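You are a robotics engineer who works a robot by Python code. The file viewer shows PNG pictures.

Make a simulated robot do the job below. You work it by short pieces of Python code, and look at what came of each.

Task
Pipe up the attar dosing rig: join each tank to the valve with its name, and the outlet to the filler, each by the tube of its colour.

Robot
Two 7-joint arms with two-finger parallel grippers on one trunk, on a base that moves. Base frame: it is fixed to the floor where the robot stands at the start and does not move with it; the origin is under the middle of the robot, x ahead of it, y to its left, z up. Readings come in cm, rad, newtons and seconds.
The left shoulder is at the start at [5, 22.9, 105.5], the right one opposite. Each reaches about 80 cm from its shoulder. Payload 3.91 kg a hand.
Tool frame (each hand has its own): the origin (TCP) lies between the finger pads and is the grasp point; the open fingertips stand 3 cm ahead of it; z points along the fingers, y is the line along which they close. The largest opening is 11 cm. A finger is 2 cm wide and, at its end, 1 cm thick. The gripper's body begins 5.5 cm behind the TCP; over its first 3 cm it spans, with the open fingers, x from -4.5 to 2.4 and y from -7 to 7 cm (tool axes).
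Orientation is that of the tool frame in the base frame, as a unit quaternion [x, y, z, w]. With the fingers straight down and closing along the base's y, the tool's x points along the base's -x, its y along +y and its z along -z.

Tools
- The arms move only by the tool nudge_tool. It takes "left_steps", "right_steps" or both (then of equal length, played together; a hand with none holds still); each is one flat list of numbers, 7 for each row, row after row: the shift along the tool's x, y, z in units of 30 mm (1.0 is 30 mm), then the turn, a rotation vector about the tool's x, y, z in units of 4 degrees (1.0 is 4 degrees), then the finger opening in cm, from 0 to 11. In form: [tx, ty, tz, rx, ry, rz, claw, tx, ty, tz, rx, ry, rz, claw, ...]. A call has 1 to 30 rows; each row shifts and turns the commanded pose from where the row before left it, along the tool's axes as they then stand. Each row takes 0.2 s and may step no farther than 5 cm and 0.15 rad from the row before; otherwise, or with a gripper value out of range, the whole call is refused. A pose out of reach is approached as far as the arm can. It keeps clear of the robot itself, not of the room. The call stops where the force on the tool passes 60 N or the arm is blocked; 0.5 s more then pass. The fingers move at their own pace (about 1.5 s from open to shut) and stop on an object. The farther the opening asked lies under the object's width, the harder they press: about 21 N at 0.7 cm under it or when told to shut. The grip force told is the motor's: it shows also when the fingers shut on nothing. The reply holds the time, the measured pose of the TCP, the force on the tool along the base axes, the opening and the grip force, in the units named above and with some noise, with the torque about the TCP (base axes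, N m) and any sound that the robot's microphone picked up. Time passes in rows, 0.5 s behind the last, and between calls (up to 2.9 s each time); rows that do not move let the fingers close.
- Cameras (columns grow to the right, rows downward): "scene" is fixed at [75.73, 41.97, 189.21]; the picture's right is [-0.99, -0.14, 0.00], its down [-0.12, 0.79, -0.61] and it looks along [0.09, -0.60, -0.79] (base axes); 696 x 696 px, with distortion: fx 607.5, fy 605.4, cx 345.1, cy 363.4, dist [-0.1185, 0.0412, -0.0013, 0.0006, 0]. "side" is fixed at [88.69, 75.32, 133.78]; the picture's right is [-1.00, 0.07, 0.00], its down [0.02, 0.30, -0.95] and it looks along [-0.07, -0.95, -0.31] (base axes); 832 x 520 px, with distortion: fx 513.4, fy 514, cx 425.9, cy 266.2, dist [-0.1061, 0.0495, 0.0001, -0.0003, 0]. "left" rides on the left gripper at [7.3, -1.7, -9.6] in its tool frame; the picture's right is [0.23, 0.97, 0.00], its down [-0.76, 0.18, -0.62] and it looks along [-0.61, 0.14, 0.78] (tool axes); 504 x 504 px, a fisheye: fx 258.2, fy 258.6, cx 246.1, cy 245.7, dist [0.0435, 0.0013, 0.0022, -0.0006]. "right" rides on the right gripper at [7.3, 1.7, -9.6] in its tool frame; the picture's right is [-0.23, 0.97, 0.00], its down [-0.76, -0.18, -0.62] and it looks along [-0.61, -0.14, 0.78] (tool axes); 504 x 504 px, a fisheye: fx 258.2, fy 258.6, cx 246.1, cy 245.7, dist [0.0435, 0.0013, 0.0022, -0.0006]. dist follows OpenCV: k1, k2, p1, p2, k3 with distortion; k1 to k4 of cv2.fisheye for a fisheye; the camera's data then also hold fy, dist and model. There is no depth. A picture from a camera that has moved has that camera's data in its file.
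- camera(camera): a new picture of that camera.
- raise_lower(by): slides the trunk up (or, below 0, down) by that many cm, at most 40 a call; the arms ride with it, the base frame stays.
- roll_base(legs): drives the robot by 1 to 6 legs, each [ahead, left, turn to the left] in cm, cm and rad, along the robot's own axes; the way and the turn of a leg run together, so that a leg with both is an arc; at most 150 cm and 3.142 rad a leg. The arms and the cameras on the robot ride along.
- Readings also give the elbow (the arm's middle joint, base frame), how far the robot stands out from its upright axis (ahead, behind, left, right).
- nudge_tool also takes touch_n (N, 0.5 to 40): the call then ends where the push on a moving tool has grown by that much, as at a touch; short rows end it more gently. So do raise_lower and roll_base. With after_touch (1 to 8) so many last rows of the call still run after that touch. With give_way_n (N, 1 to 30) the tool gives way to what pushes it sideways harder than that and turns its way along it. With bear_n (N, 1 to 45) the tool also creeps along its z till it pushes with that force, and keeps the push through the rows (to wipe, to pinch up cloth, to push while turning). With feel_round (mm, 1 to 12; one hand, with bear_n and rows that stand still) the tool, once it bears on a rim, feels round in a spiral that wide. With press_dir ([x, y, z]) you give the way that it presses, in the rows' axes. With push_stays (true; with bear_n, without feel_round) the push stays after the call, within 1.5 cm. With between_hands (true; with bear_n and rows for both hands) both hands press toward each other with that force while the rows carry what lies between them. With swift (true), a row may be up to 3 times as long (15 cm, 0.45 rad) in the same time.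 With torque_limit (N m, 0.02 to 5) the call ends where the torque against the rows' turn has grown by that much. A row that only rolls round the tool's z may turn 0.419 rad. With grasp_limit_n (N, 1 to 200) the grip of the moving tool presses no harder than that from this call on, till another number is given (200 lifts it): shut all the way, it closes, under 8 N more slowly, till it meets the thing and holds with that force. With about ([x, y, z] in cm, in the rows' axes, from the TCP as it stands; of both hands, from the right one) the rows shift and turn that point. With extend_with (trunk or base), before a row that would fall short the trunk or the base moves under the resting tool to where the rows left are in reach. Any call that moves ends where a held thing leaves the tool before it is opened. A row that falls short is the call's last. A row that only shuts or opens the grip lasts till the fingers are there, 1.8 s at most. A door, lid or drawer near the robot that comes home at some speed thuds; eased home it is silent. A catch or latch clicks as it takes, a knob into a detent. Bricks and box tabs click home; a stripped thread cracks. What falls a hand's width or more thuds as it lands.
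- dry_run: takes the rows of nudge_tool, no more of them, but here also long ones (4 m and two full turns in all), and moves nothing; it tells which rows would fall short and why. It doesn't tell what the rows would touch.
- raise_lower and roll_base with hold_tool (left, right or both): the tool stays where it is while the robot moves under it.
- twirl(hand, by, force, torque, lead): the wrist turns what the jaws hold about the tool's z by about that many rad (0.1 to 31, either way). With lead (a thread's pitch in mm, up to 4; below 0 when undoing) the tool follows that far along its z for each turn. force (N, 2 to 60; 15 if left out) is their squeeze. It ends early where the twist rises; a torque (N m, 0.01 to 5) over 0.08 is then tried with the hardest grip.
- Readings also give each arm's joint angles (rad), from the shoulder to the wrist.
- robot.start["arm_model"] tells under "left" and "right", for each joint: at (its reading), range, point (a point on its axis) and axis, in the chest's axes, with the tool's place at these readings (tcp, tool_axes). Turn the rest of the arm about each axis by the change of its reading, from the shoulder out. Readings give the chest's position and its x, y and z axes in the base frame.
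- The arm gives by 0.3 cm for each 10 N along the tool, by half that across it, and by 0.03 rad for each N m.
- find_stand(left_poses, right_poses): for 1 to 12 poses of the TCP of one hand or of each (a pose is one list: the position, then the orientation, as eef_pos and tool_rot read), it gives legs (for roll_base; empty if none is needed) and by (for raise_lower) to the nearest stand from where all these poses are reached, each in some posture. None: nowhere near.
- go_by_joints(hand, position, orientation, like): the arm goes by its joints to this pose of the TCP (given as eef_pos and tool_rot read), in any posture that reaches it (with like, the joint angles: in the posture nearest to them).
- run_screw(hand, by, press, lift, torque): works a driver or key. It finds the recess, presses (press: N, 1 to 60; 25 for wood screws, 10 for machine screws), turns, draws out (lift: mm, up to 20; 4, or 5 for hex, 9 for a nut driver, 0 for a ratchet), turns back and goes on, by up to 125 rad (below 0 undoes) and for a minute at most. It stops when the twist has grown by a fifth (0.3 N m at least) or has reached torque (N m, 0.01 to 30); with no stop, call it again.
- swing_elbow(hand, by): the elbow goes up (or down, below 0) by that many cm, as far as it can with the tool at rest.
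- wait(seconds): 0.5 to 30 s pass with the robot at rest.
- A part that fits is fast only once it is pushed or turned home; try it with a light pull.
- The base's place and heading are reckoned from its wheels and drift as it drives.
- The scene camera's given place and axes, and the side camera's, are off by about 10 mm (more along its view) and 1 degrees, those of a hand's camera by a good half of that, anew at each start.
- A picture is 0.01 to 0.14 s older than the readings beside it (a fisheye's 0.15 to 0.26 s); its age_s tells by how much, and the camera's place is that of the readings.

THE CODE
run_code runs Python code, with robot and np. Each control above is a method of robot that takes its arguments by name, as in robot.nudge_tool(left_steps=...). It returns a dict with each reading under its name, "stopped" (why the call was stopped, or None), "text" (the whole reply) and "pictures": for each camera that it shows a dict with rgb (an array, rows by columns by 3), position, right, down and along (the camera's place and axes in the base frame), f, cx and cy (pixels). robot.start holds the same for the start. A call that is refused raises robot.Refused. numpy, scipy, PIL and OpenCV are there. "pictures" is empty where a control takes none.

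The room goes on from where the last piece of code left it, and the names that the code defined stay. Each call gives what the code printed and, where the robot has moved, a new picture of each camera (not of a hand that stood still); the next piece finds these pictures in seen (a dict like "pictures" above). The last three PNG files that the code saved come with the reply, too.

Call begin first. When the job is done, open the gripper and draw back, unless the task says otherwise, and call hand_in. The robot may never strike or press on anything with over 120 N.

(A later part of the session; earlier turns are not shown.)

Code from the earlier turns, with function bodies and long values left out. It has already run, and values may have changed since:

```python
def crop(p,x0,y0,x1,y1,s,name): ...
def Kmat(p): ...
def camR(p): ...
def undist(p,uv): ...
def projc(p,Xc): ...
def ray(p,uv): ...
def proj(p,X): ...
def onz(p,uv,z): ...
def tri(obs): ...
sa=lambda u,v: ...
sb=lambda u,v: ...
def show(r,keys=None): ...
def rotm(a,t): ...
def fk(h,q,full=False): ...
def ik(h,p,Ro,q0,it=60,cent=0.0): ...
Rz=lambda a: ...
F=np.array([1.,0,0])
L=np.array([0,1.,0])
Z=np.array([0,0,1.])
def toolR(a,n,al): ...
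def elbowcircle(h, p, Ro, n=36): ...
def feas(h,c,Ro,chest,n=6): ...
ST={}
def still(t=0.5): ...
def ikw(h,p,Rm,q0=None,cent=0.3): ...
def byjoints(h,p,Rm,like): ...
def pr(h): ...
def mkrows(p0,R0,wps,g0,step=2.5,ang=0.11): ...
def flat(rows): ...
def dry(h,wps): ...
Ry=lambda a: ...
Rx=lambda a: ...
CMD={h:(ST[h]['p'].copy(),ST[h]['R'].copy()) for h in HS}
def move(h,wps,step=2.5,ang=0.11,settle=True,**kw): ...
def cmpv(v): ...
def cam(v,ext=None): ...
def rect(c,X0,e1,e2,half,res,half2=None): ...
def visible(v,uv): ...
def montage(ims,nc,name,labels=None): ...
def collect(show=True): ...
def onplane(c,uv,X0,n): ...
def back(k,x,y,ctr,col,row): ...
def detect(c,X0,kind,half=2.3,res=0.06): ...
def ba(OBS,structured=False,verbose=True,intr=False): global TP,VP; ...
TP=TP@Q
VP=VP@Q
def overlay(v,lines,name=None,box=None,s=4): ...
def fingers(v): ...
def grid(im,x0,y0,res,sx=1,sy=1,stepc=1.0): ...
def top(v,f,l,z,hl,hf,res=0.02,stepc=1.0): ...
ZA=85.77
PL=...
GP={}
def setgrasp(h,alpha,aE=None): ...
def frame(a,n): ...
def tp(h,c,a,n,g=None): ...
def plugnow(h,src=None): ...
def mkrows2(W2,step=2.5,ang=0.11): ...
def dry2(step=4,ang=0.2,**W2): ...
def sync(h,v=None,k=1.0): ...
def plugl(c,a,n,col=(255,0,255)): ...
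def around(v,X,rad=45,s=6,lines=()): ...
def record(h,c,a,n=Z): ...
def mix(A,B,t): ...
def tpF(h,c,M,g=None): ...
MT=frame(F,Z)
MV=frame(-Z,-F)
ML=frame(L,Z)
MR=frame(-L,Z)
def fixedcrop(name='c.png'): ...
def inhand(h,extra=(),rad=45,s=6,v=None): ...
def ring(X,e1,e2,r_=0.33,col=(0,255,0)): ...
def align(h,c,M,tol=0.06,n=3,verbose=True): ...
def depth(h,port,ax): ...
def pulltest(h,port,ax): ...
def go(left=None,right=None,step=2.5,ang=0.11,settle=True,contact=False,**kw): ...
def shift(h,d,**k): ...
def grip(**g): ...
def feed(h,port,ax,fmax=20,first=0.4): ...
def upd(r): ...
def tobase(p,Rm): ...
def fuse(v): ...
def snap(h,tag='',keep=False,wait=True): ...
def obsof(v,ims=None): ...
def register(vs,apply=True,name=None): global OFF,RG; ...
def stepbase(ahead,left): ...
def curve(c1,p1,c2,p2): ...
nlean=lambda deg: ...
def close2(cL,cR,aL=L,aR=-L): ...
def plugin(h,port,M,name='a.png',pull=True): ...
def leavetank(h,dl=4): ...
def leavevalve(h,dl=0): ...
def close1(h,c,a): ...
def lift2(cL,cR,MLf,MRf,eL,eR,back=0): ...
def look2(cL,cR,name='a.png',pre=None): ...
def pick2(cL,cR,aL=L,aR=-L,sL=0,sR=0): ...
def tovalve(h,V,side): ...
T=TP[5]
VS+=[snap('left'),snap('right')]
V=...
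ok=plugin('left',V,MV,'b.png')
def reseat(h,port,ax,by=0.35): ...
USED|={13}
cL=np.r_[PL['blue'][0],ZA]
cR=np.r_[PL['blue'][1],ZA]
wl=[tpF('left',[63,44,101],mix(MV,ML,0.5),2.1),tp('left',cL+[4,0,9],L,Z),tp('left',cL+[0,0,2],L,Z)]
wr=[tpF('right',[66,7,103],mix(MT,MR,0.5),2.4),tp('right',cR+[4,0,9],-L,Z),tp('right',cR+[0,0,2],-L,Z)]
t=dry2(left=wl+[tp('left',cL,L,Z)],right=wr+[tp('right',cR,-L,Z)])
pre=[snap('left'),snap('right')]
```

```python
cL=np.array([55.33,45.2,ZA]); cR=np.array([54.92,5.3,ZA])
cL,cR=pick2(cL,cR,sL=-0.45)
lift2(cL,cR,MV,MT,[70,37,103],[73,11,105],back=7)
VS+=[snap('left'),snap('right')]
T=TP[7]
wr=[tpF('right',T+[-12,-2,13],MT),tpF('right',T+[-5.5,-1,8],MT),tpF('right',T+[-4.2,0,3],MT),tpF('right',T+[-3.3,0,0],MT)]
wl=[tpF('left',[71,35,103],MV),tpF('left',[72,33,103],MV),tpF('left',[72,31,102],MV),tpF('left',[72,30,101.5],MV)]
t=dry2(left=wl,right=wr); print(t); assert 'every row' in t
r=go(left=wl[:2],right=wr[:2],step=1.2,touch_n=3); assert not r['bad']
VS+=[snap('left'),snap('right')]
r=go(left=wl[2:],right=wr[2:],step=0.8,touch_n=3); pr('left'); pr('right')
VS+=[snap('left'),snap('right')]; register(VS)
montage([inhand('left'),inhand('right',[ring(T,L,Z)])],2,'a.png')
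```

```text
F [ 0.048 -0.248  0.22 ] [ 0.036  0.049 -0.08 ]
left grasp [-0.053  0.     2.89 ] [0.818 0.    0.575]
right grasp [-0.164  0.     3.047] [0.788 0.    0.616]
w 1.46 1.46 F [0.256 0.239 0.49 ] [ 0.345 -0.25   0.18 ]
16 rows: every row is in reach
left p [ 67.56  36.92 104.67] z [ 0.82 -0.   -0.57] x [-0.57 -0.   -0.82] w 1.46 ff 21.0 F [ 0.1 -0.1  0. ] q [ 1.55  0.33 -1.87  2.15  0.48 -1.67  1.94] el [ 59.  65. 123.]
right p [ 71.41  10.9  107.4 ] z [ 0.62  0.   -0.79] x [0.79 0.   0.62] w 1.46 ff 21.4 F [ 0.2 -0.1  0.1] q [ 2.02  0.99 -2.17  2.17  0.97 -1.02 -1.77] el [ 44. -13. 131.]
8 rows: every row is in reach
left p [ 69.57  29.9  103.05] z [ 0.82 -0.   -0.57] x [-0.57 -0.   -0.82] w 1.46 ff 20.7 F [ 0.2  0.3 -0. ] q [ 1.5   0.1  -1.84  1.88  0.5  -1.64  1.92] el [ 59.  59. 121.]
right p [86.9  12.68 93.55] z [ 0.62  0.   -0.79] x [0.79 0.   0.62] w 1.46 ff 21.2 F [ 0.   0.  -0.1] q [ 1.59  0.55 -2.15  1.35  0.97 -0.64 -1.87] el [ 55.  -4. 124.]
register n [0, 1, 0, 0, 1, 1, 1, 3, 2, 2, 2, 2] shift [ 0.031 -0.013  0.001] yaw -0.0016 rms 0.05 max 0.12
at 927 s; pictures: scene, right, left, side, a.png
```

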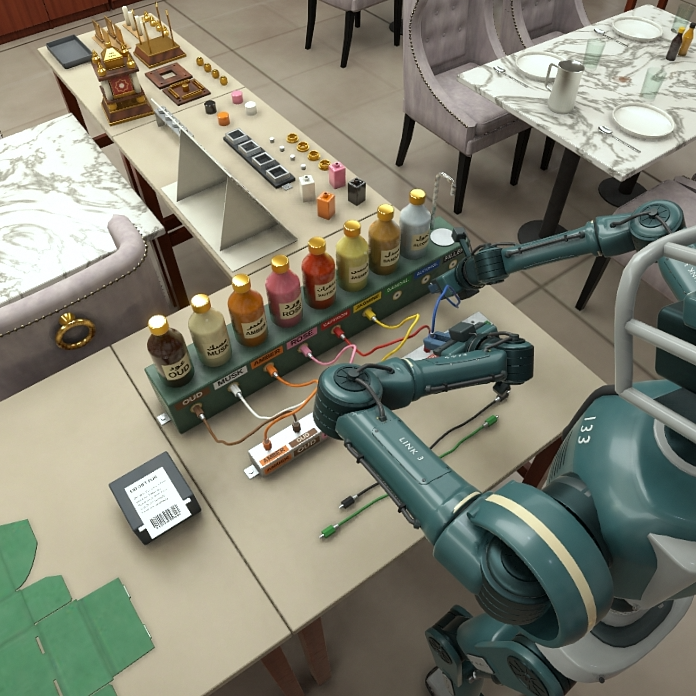

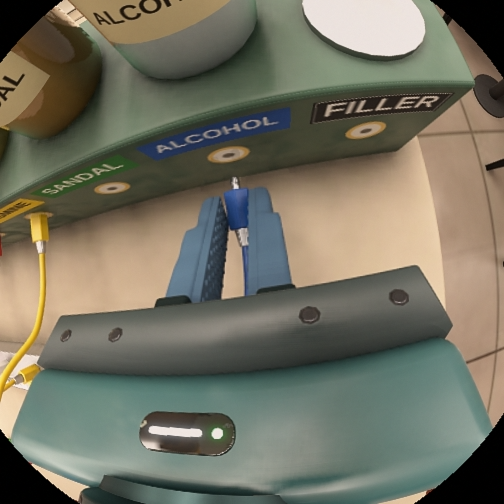

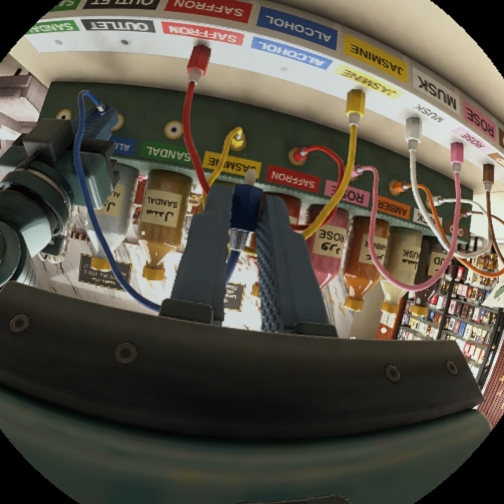

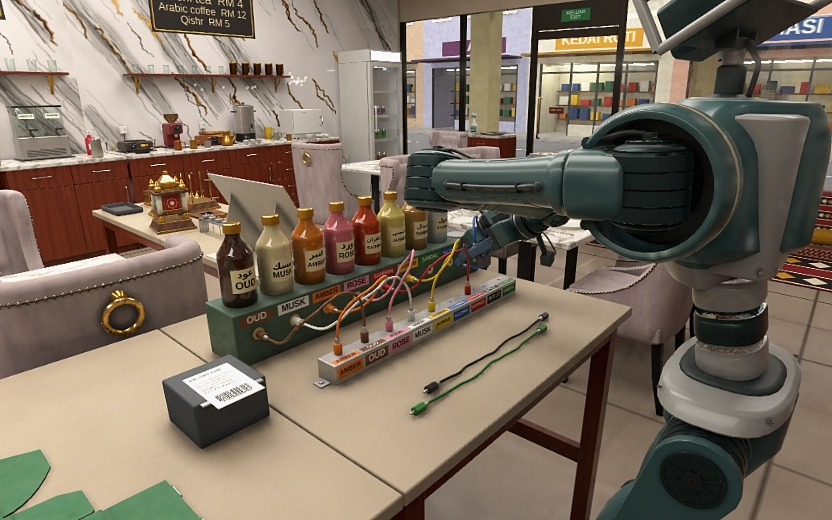

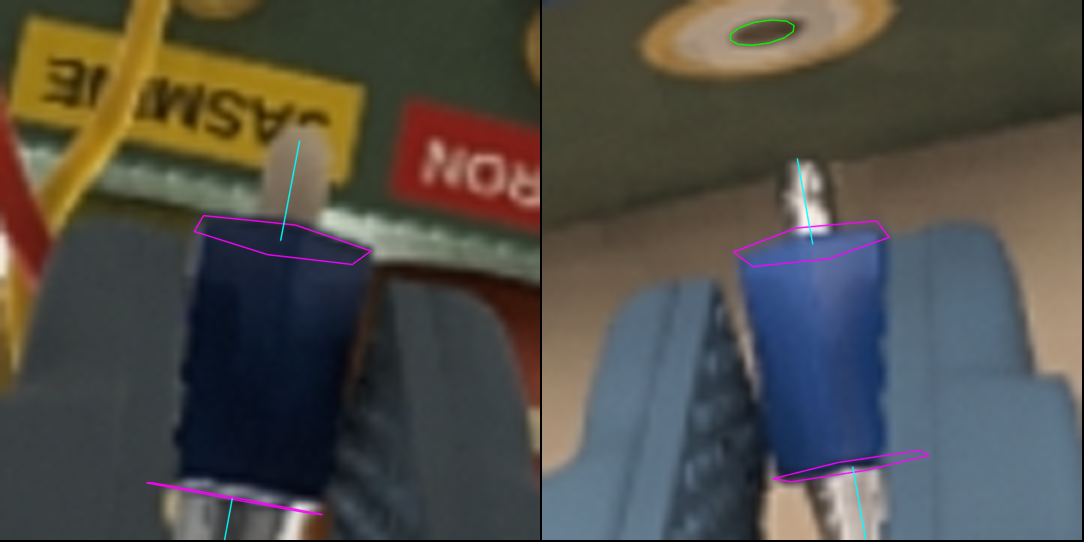

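```python
GP['left']['c']=GP['left']['c']+0.1*GP['left']['a']
ok=plugin('right',T,MT,'b.png'); print(ok)
if ok:
    USED|={7}
    if leavetank('right',-5):
        p,Rm=CMD['right']; r=go(right=[(p+[-7,-2,1],Rm)],step=2)
        V=VP[5]; tovalve('left',V,0); fixedcrop()
```

```text
align right [0.055 0.019 0.004] [-0.    -0.006  0.   ]
TEXT ['heard: snap']
right home snap True lat [ 0.    0.02 -0.14] F [-13.6  -0.9  -0.9]  depth/axial/side: 0.09/1/1 0.19/2/0 0.27/3/1 0.34/5/1 0.48/7/2 0.54/9/2 0.55/10/2 0.59/11/2 0.84/8/2 0.98/9/2 1.01/11/1 1.00/14/1
right pull holds 1.03/9.8 0.97/6.0 0.96/1.5 0.96/1.7 0.97/-1.3 0.98/-4.4
True
right p [ 83.01   7.83 107.59] z [ 0.62 -0.   -0.79] x [ 0.79 -0.    0.62] w 2.97 ff 0.1 F [ 0.3 -0.1 -0.3] q [ 1.91  0.82 -2.11  1.67  1.19 -0.84 -2.1 ] el [ 49. -10. 131.]
5 rows: every row is in reach
left p [74.79 31.39 93.76] z [ 0.82  0.   -0.57] x [-0.57 -0.   -0.82] w 1.46 ff 20.4 F [-0.1 -0.1  0.1] q [ 1.37  0.12 -1.97  1.63  0.35 -1.38  1.94] el [ 59.  59. 117.]
at 969 s; pictures: scene, right, left, side, b.png, a.png, c.png
```

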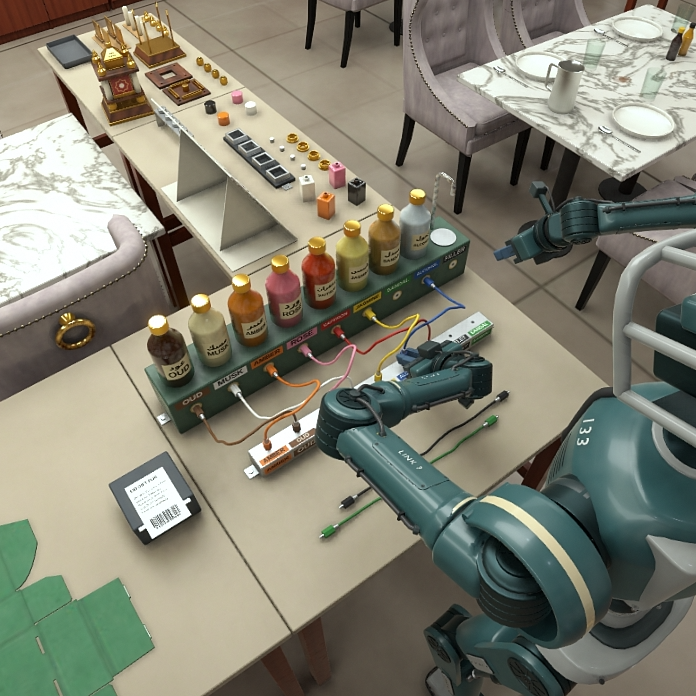

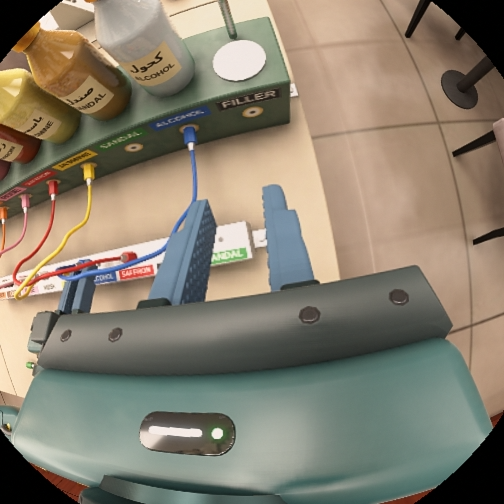

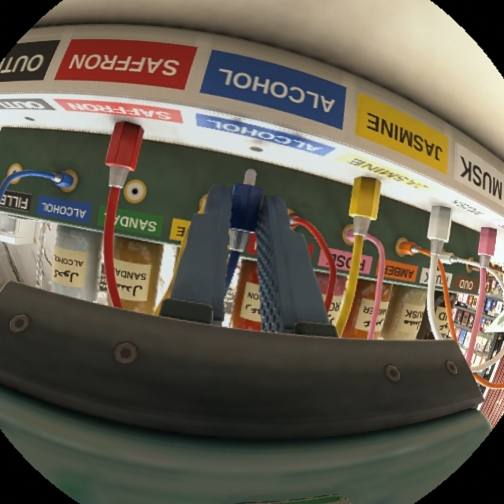

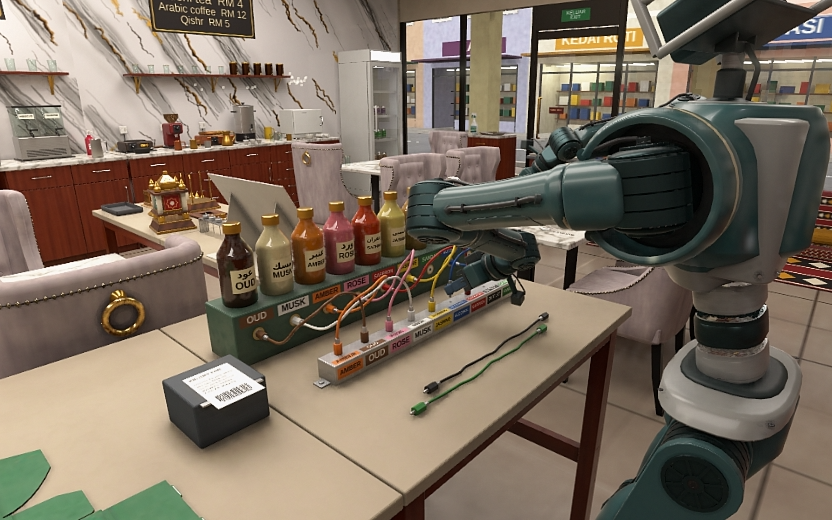

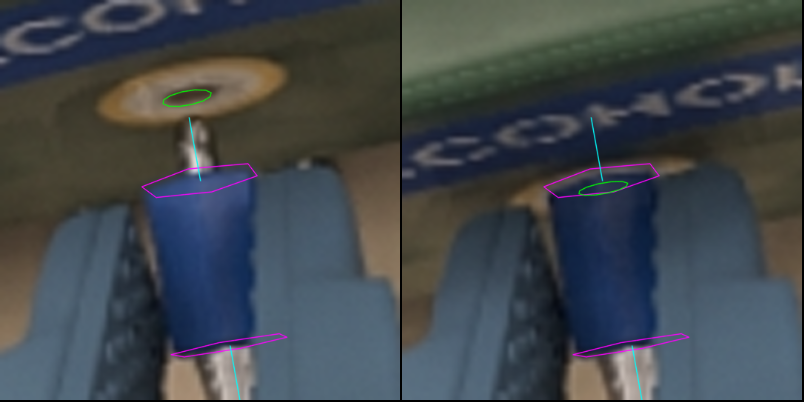

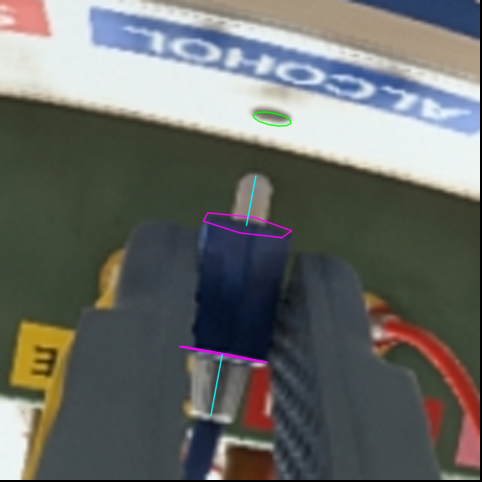

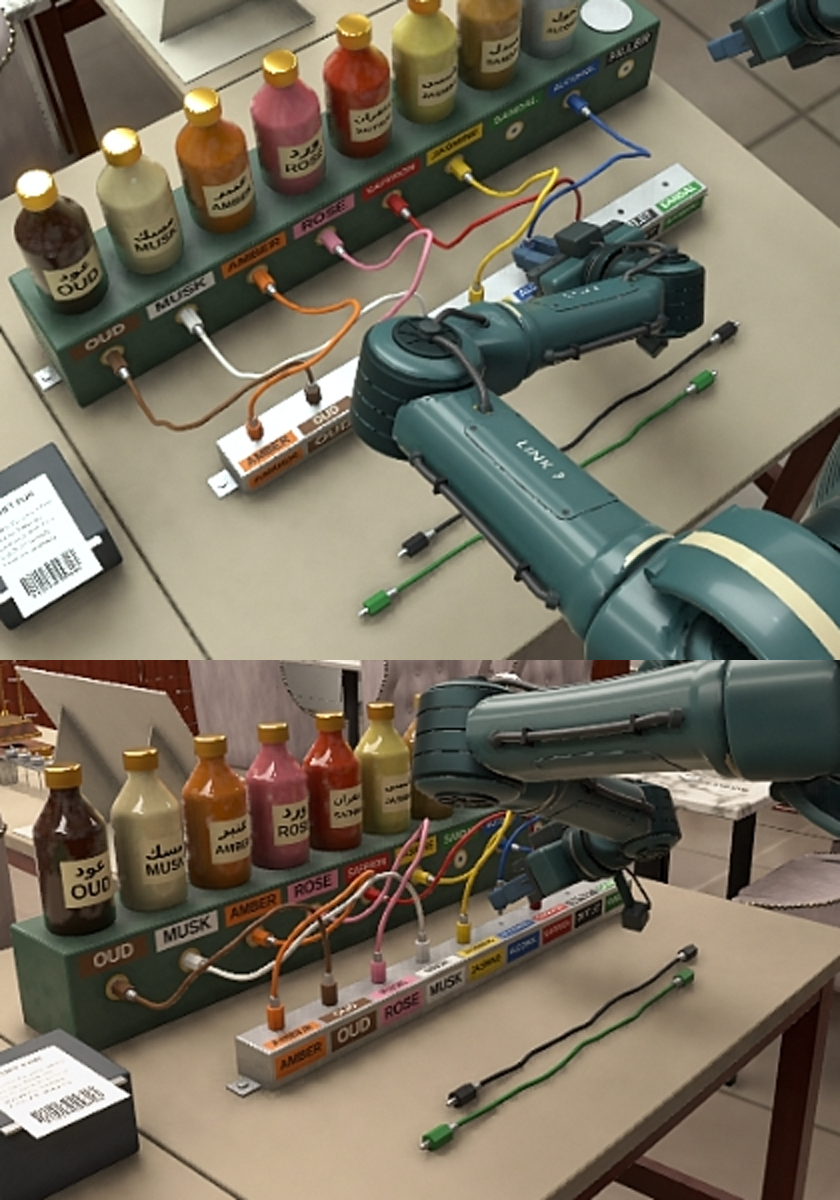

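```python
ok=plugin('left',V,MV,'b.png'); print(ok); assert ok
USED|={14}; assert leavevalve('left',4)
setgrasp('left',52,aE=0.11); setgrasp('right',55,aE=0.08)
cL=np.r_[PL['green'][0],ZA]; cR=np.r_[PL['green'][1],ZA]
wl=[tpF('left',[63,52,101],mix(MV,ML,0.5),2.4),tp('left',cL+[2,0,9],L,Z),tp('left',cL+[0,0,2],L,Z)]
wr=[tpF('right',[64,10,105],mix(MT,MR,0.5),2.1),tp('right',cR+[0,-1,9],-L,Z),tp('right',cR+[0,0,2],-L,Z)]
t=dry2(left=wl+[tp('left',cL,L,Z)],right=wr+[tp('right',cR,-L,Z)]); print(t); assert 'every row' in t
go(left=wl[:2],right=wr[:2],step=2.0,ang=0.11); pre=[snap('left'),snap('right')]
go(left=wl[2:],right=wr[2:],step=1.5); look2(cL,cR,pre=pre)
```

```text
align left [0.008 0.033 0.022] [ 0.002 -0.002  0.   ]
TEXT ['heard: snap']
left home snap True lat [0.12 0.02 0.  ] F [-1.8 -0.9 14.6]  depth/axial/side: 0.16/1/0 0.16/1/1 0.23/3/0 0.26/4/1 0.39/5/0 0.49/7/1 0.49/8/1 0.66/9/1 0.66/11/2 0.96/8/1 1.00/10/2 1.04/11/0 0.97/15/2
left pull holds 0.97/11.2 0.97/7.8 1.03/2.7 1.01/-1.8 0.98/-1.7 0.99/-2.8
True
left p [ 64.77  35.4  102.06] z [ 0.82  0.   -0.57] x [-0.57  0.   -0.82] w 2.95 ff 0.1 F [-0.2 -0.4  0.2] q [ 1.48  0.25 -1.89  2.16  0.43 -1.76  2.  ] el [ 59.  63. 120.]
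15 rows: every row is in reach
left p [57.86 62.62 90.54] z [ 0.    0.61 -0.79] x [-0.    0.79  0.61] w 2.34 ff 0.0 F [-0.   0.  -0.1] q [ 1.61  0.66 -2.27  2.06  1.2  -1.63 -0.05] el [ 54.  75. 123.]
right p [57.84 25.92 90.46] z [ 0.   -0.57 -0.82] x [-0.   -0.82  0.57] w 2.07 ff 0.2 F [-0.2  0.  -0.1] q [ 1.54  0.07 -2.1   1.72  1.5  -1.66  0.09] el [ 59.  11. 121.]
at 1012 s; pictures: scene, right, left, side, b.png, a.png
```

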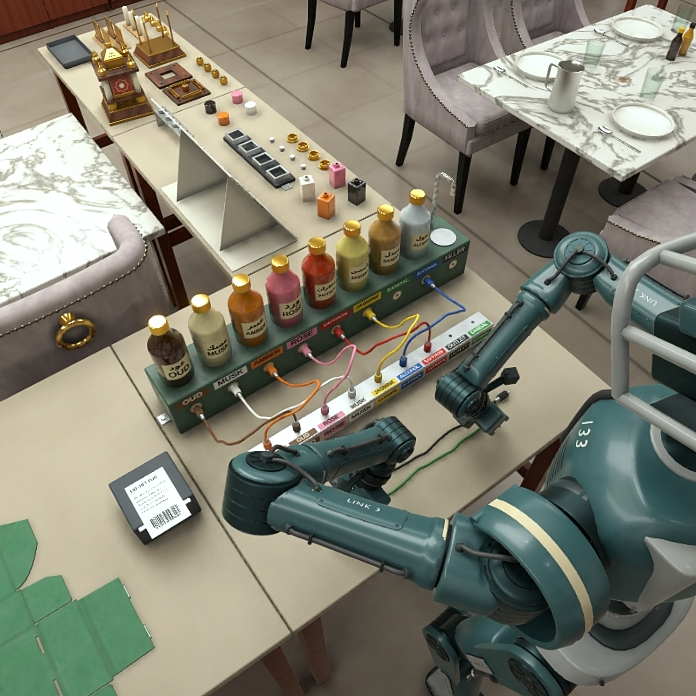

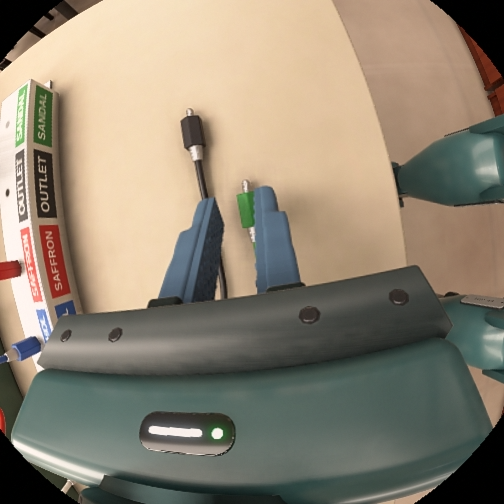

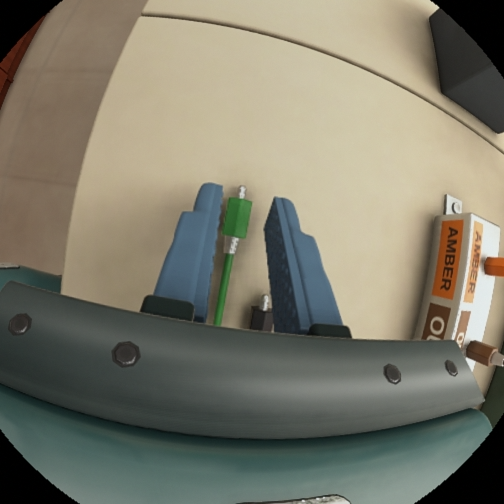

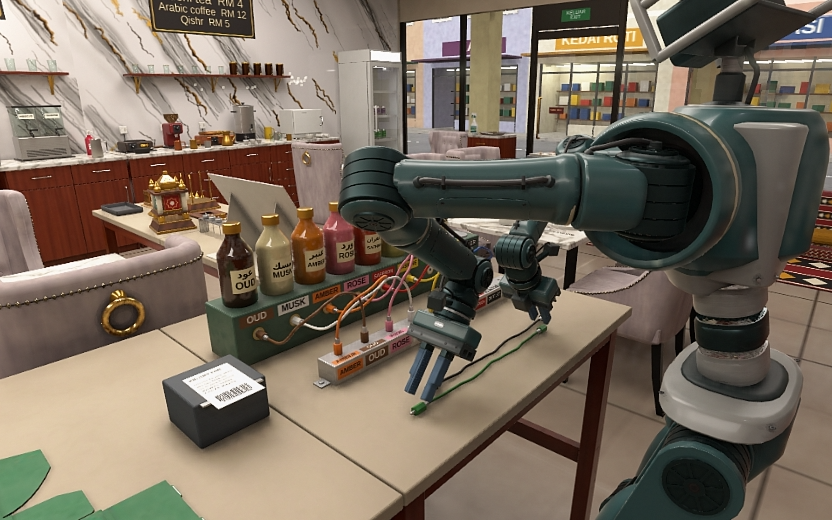

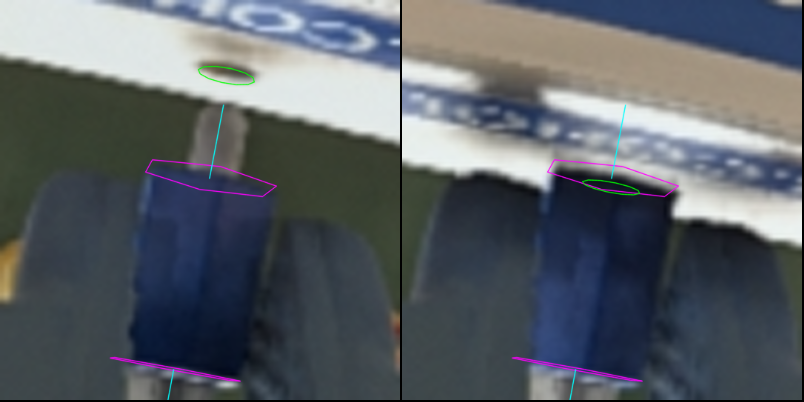

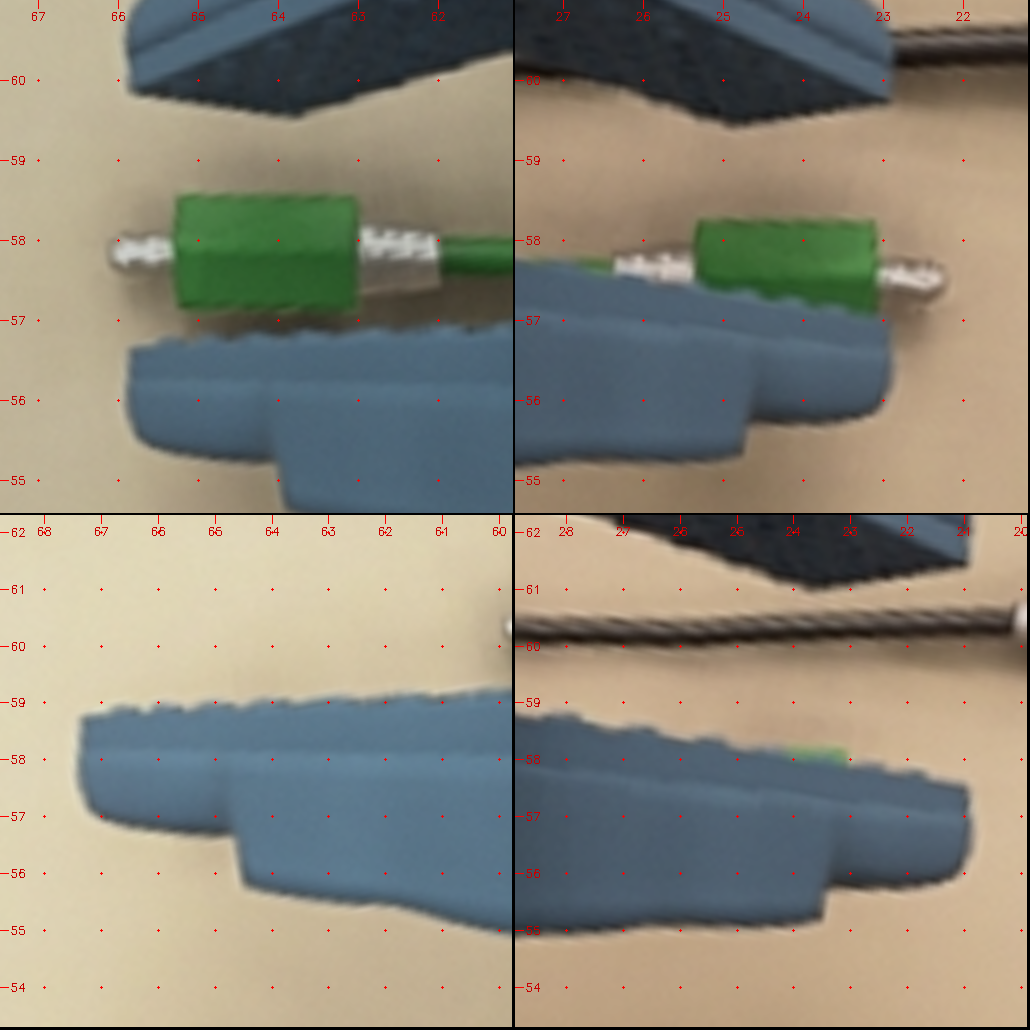

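```python
cL=np.array([57.85,64.15,ZA]); cR=np.array([57.5,24.22,ZA])
cL,cR=pick2(cL,cR)
lift2(cL,cR,MT,MV,[69,44,107],[68.5,19,103],back=5)
stepbase(0,-13)
VS=[snap('left'),snap('right')]; register(VS,name='b.png'); pr('left'); pr('right')
montage([inhand('left'),inhand('right')],2,'a.png')
```

```text
F [0.1   0.198 0.26 ] [-0.044 -0.283  0.1  ]
left grasp [-0.206  0.     2.923] [0.79  0.    0.613]
right grasp [-0.044  0.     2.851] [0.818 0.    0.575]
w 1.48 1.47 F [-0.113  0.015  0.24 ] [ 0.05   0.148 -0.2  ]
16 rows: every row is in reach
left p [ 67.29  43.88 109.53] z [ 0.61  0.   -0.79] x [0.79 0.   0.61] w 1.48 ff 21.0 F [ 0.3 -0.2  0.4] q [ 2.01  0.56 -2.    2.23  1.07 -1.3  -1.33] el [ 54.  72. 135.]
right p [ 66.25  19.14 104.48] z [ 0.82  0.01 -0.58] x [-0.58  0.   -0.82] w 1.47 ff 21.3 F [-0.1 -0.2 -0.4] q [ 1.53  0.83 -1.91  2.41  0.31 -1.45  1.77] el [ 49. -10. 123.]
base None [ 22.779  21.799 124.04 ] [ 1.    -0.019  0.   ]
register n [0, 2] shift [-0.046 -0.108 -0.   ] yaw 0.0031 rms 0.01 max 0.01
left p [ 67.04  30.95 109.74] z [ 0.61  0.   -0.79] x [0.79 0.   0.61] w 1.48 ff 20.7 F [ 0.2  0.2 -0.5] q [ 2.01  0.56 -2.    2.23  1.07 -1.3  -1.33] el [ 54.  59. 135.]
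right p [ 65.99   6.16 104.57] z [ 0.82  0.01 -0.58] x [-0.58  0.   -0.82] w 1.47 ff 20.6 F [ 0.   0.  -0.2] q [ 1.53  0.83 -1.9   2.41  0.32 -1.46  1.76] el [ 49. -23. 123.]
at 1036 s; pictures: scene, right, left, side, b.png, a.png
```

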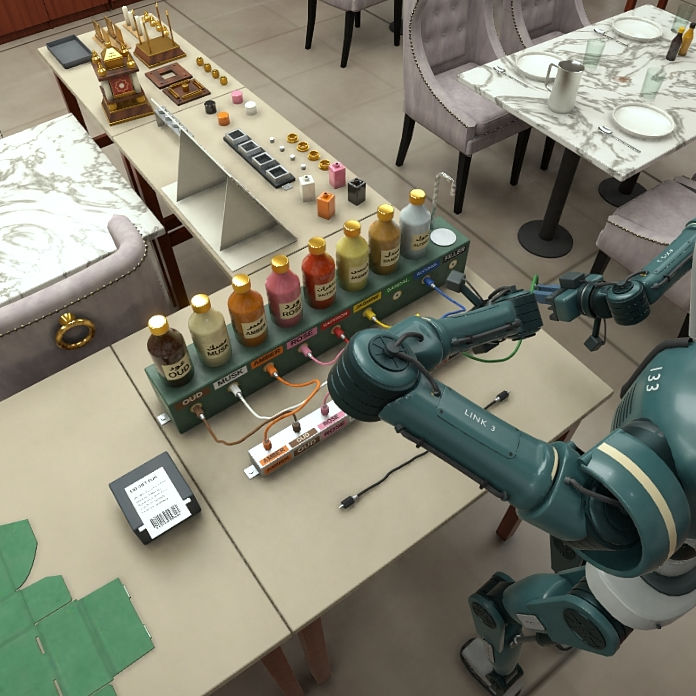

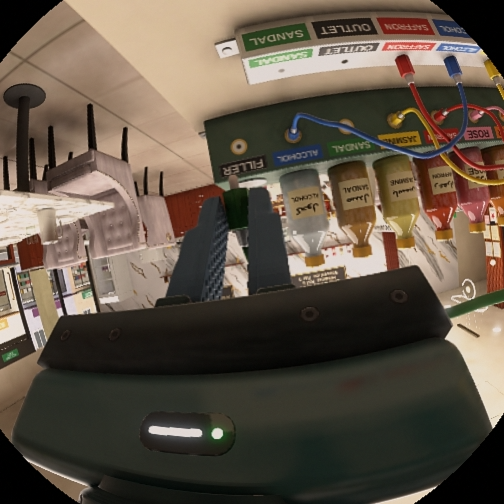

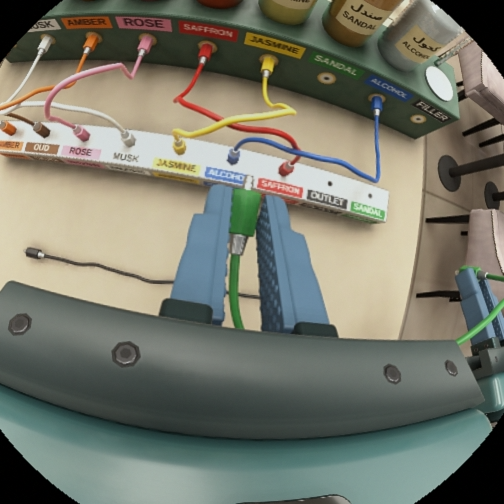

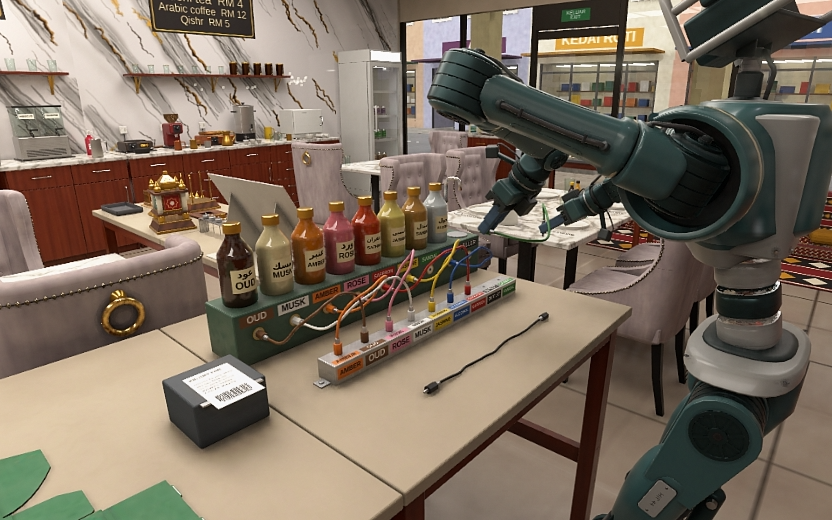

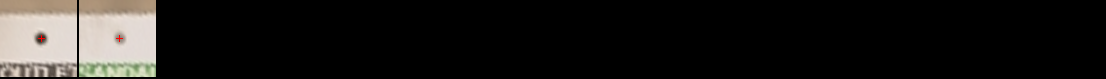

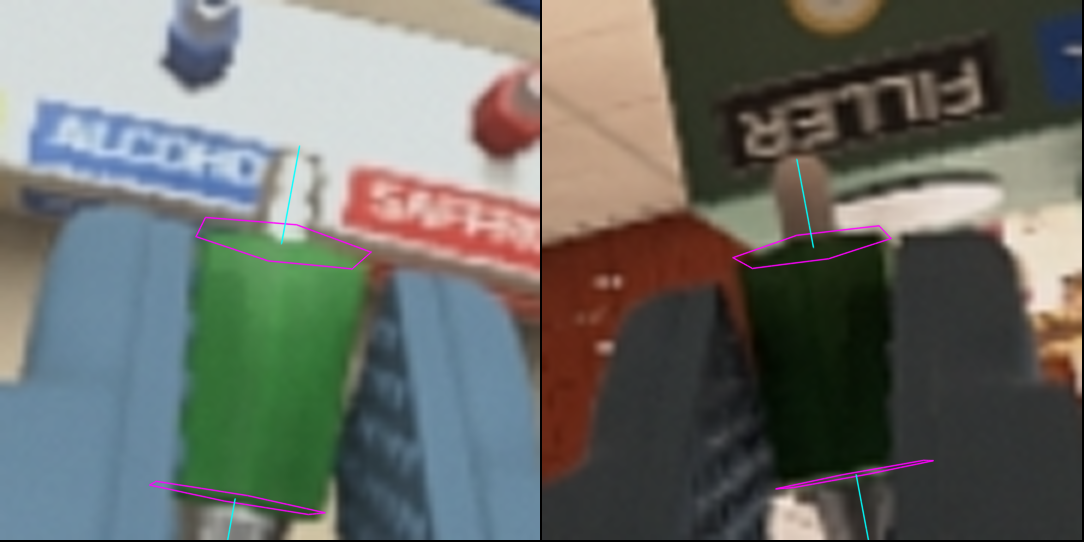

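```python
T=TP[6]
wl=[tpF('left',T+[-18,2,17],MT),tpF('left',T+[-12,-2,16],MT),tpF('left',T+[-5.5,-2.5,10],MT),tpF('left',T+[-4.2,-1,3],MT),tpF('left',T+[-3.3,0,0],MT)]
wr=[tpF('right',[70,-1,103],MV),tpF('right',[72,-4,103],MV),tpF('right',[73.5,-1,102],MV),tpF('right',[74,2,100.5],MV),tpF('right',[74,3.5,100],MV)]
t=dry2(left=wl,right=wr); print(t); assert 'every row' in t
r=go(left=wl[:2],right=wr[:2],step=1.5); assert not r['bad']
VS+=[snap('left'),snap('right')]; register(VS)
r=go(left=wl[2:3],right=wr[2:3],step=1.2,touch_n=3); assert not r['bad']
VS+=[snap('left'),snap('right')]
r=go(left=wl[3:],right=wr[3:],step=0.8,touch_n=3); pr('left'); pr('right')
VS+=[snap('left'),snap('right')]; register(VS,name='b.png')
montage([inhand('left',[ring(T,L,Z)],rad=60,s=4),inhand('right')],2,'a.png')
```

```text
11 rows: every row is in reach
register n [0, 2, 2, 2] shift [-0.032 -0.029 -0.001] yaw -0.0021 rms 0.06 max 0.09
left p [86.92 20.99 93.37] z [ 0.61  0.   -0.79] x [0.79 0.   0.61] w 1.48 ff 20.9 F [-0.  -0.1 -0.4] q [ 1.47  0.02 -2.03  1.02  1.   -0.88 -1.72] el [ 59.  43. 121.]
right p [ 71.69   3.43 101.47] z [ 0.82  0.   -0.57] x [-0.57 -0.   -0.82] w 1.47 ff 21.0 F [ 0.6  0.1 -0.3] q [ 1.43  0.88 -1.88  2.19  0.23 -1.23  1.69] el [ 48. -25. 122.]
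register n [0, 2, 2, 2, 1, 2, 1, 3] shift [ 0.063 -0.003 -0.006] yaw -0.0012 rms 0.07 max 0.19
at 1054 s; pictures: scene, right, left, side, b.png, a.png
```

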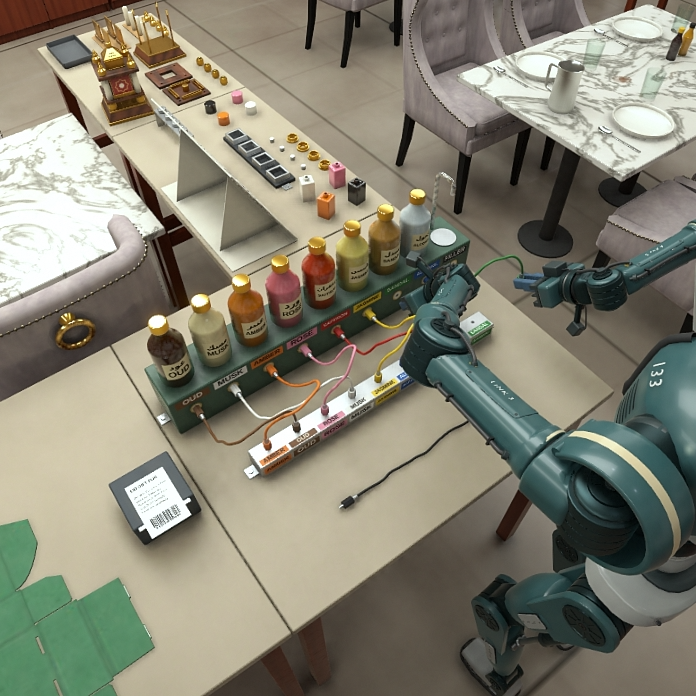

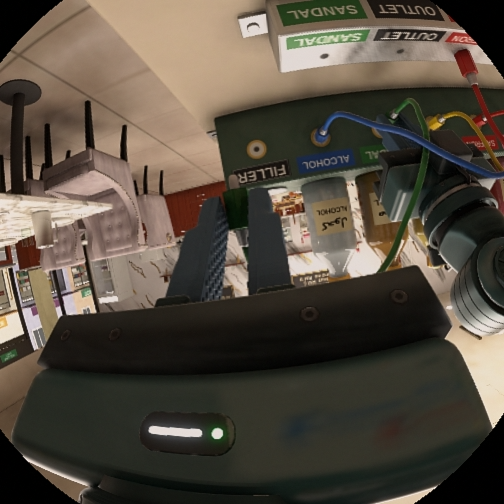

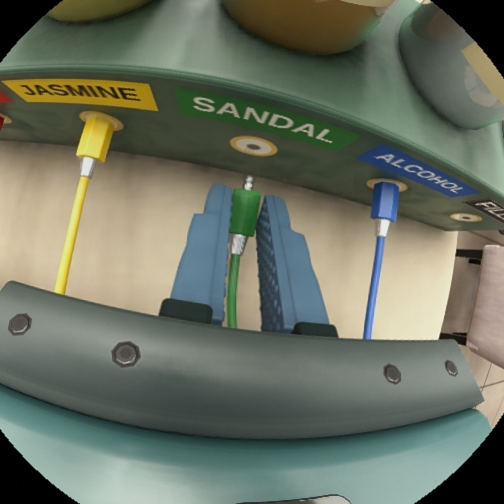

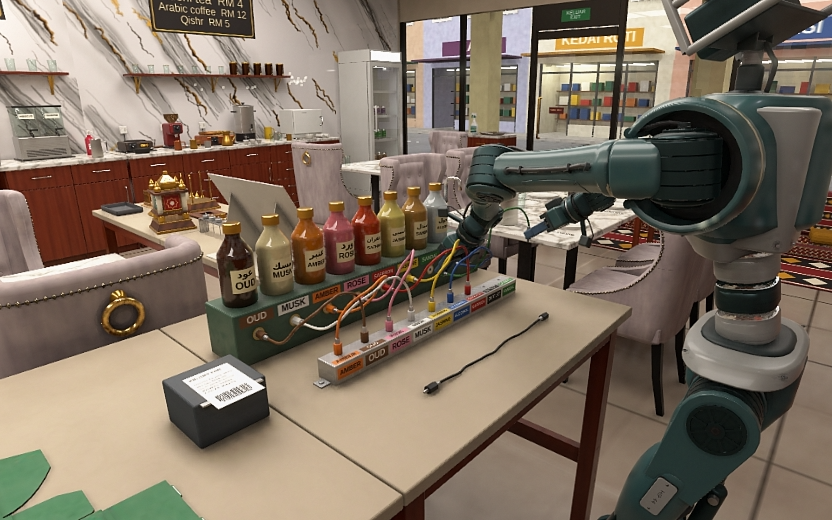

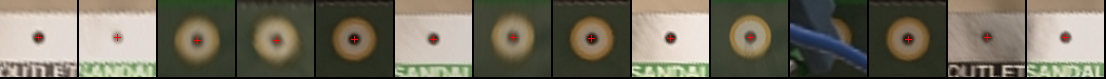

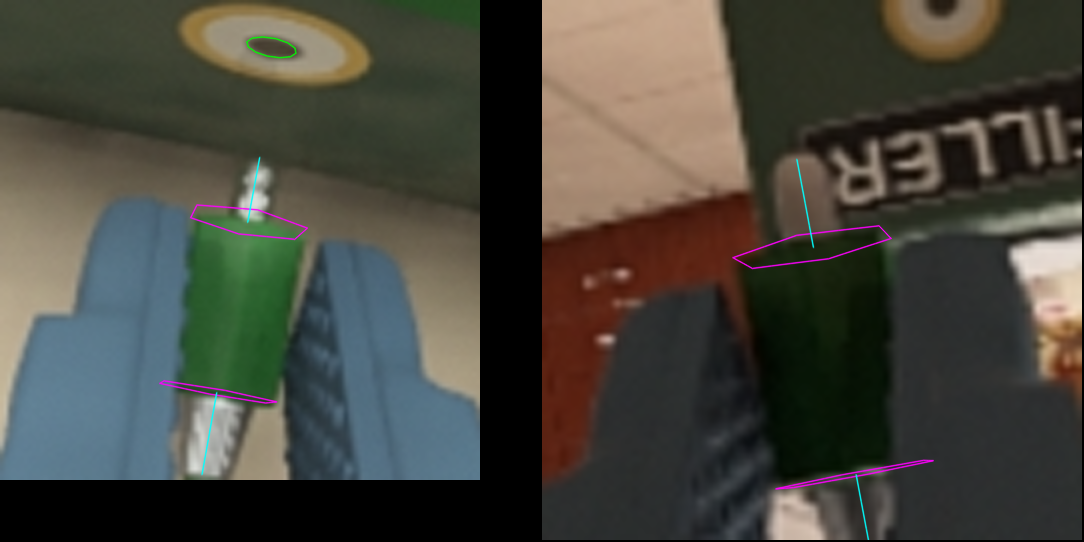

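```python
ok=plugin('left',T,MT,'b.png'); print(ok); assert ok
reseat('left',T,F)
USED|={6}
if leavetank('left',-1):
    p,Rm=CMD['left']; r=go(left=[(p+[-1,0,5],Rm),(p+[-8,13,7],Rm)],step=1.5,touch_n=3)
    V=VP[8]; tovalve('right',V,-1); fixedcrop()
```

```text
align left [ 0.03  -0.008  0.119] [-0.    -0.003 -0.001]
 align left [ 0.035 -0.058 -0.009] [-0.    -0.004 -0.   ]
TEXT ['heard: snap']
left home snap True lat [ 0.    0.02 -0.08] F [-14.1   2.6   0.4]  depth/axial/side: -0.01/-0/0 0.15/2/0 0.29/3/0 0.36/5/0 0.41/5/1 0.49/7/2 0.63/9/3 0.62/11/1 0.66/12/1 0.93/9/1 1.01/11/2 1.02/14/3
left pull holds 0.98/8.3 1.02/2.7 1.03/1.3 0.96/-1.3 0.94/-4.4
True
reseat 0.03/3 0.10/7 0.08/9 0.11/12 0.09/13
[ 0.584 -3.63  -0.09 ]
left p [ 83.28  20.41 107.63] z [ 0.62 -0.01 -0.79] x [ 0.79 -0.    0.62] w 2.96 ff 0.0 F [ 0.3 -0.1  0. ] q [ 1.76  0.14 -1.92  1.39  1.14 -1.12 -1.7 ] el [ 59.  47. 130.]
5 rows: every row is in reach
right p [74.71 11.58 93.54] z [ 0.82 -0.   -0.57] x [-0.57  0.   -0.82] w 1.47 ff 20.6 F [-0.  -0.1 -0.1] q [ 1.26  0.52 -1.9   1.85  0.13 -1.25  1.81] el [ 54. -15. 116.]
at 1119 s; pictures: scene, right, left, side, b.png, a.png, c.png
```

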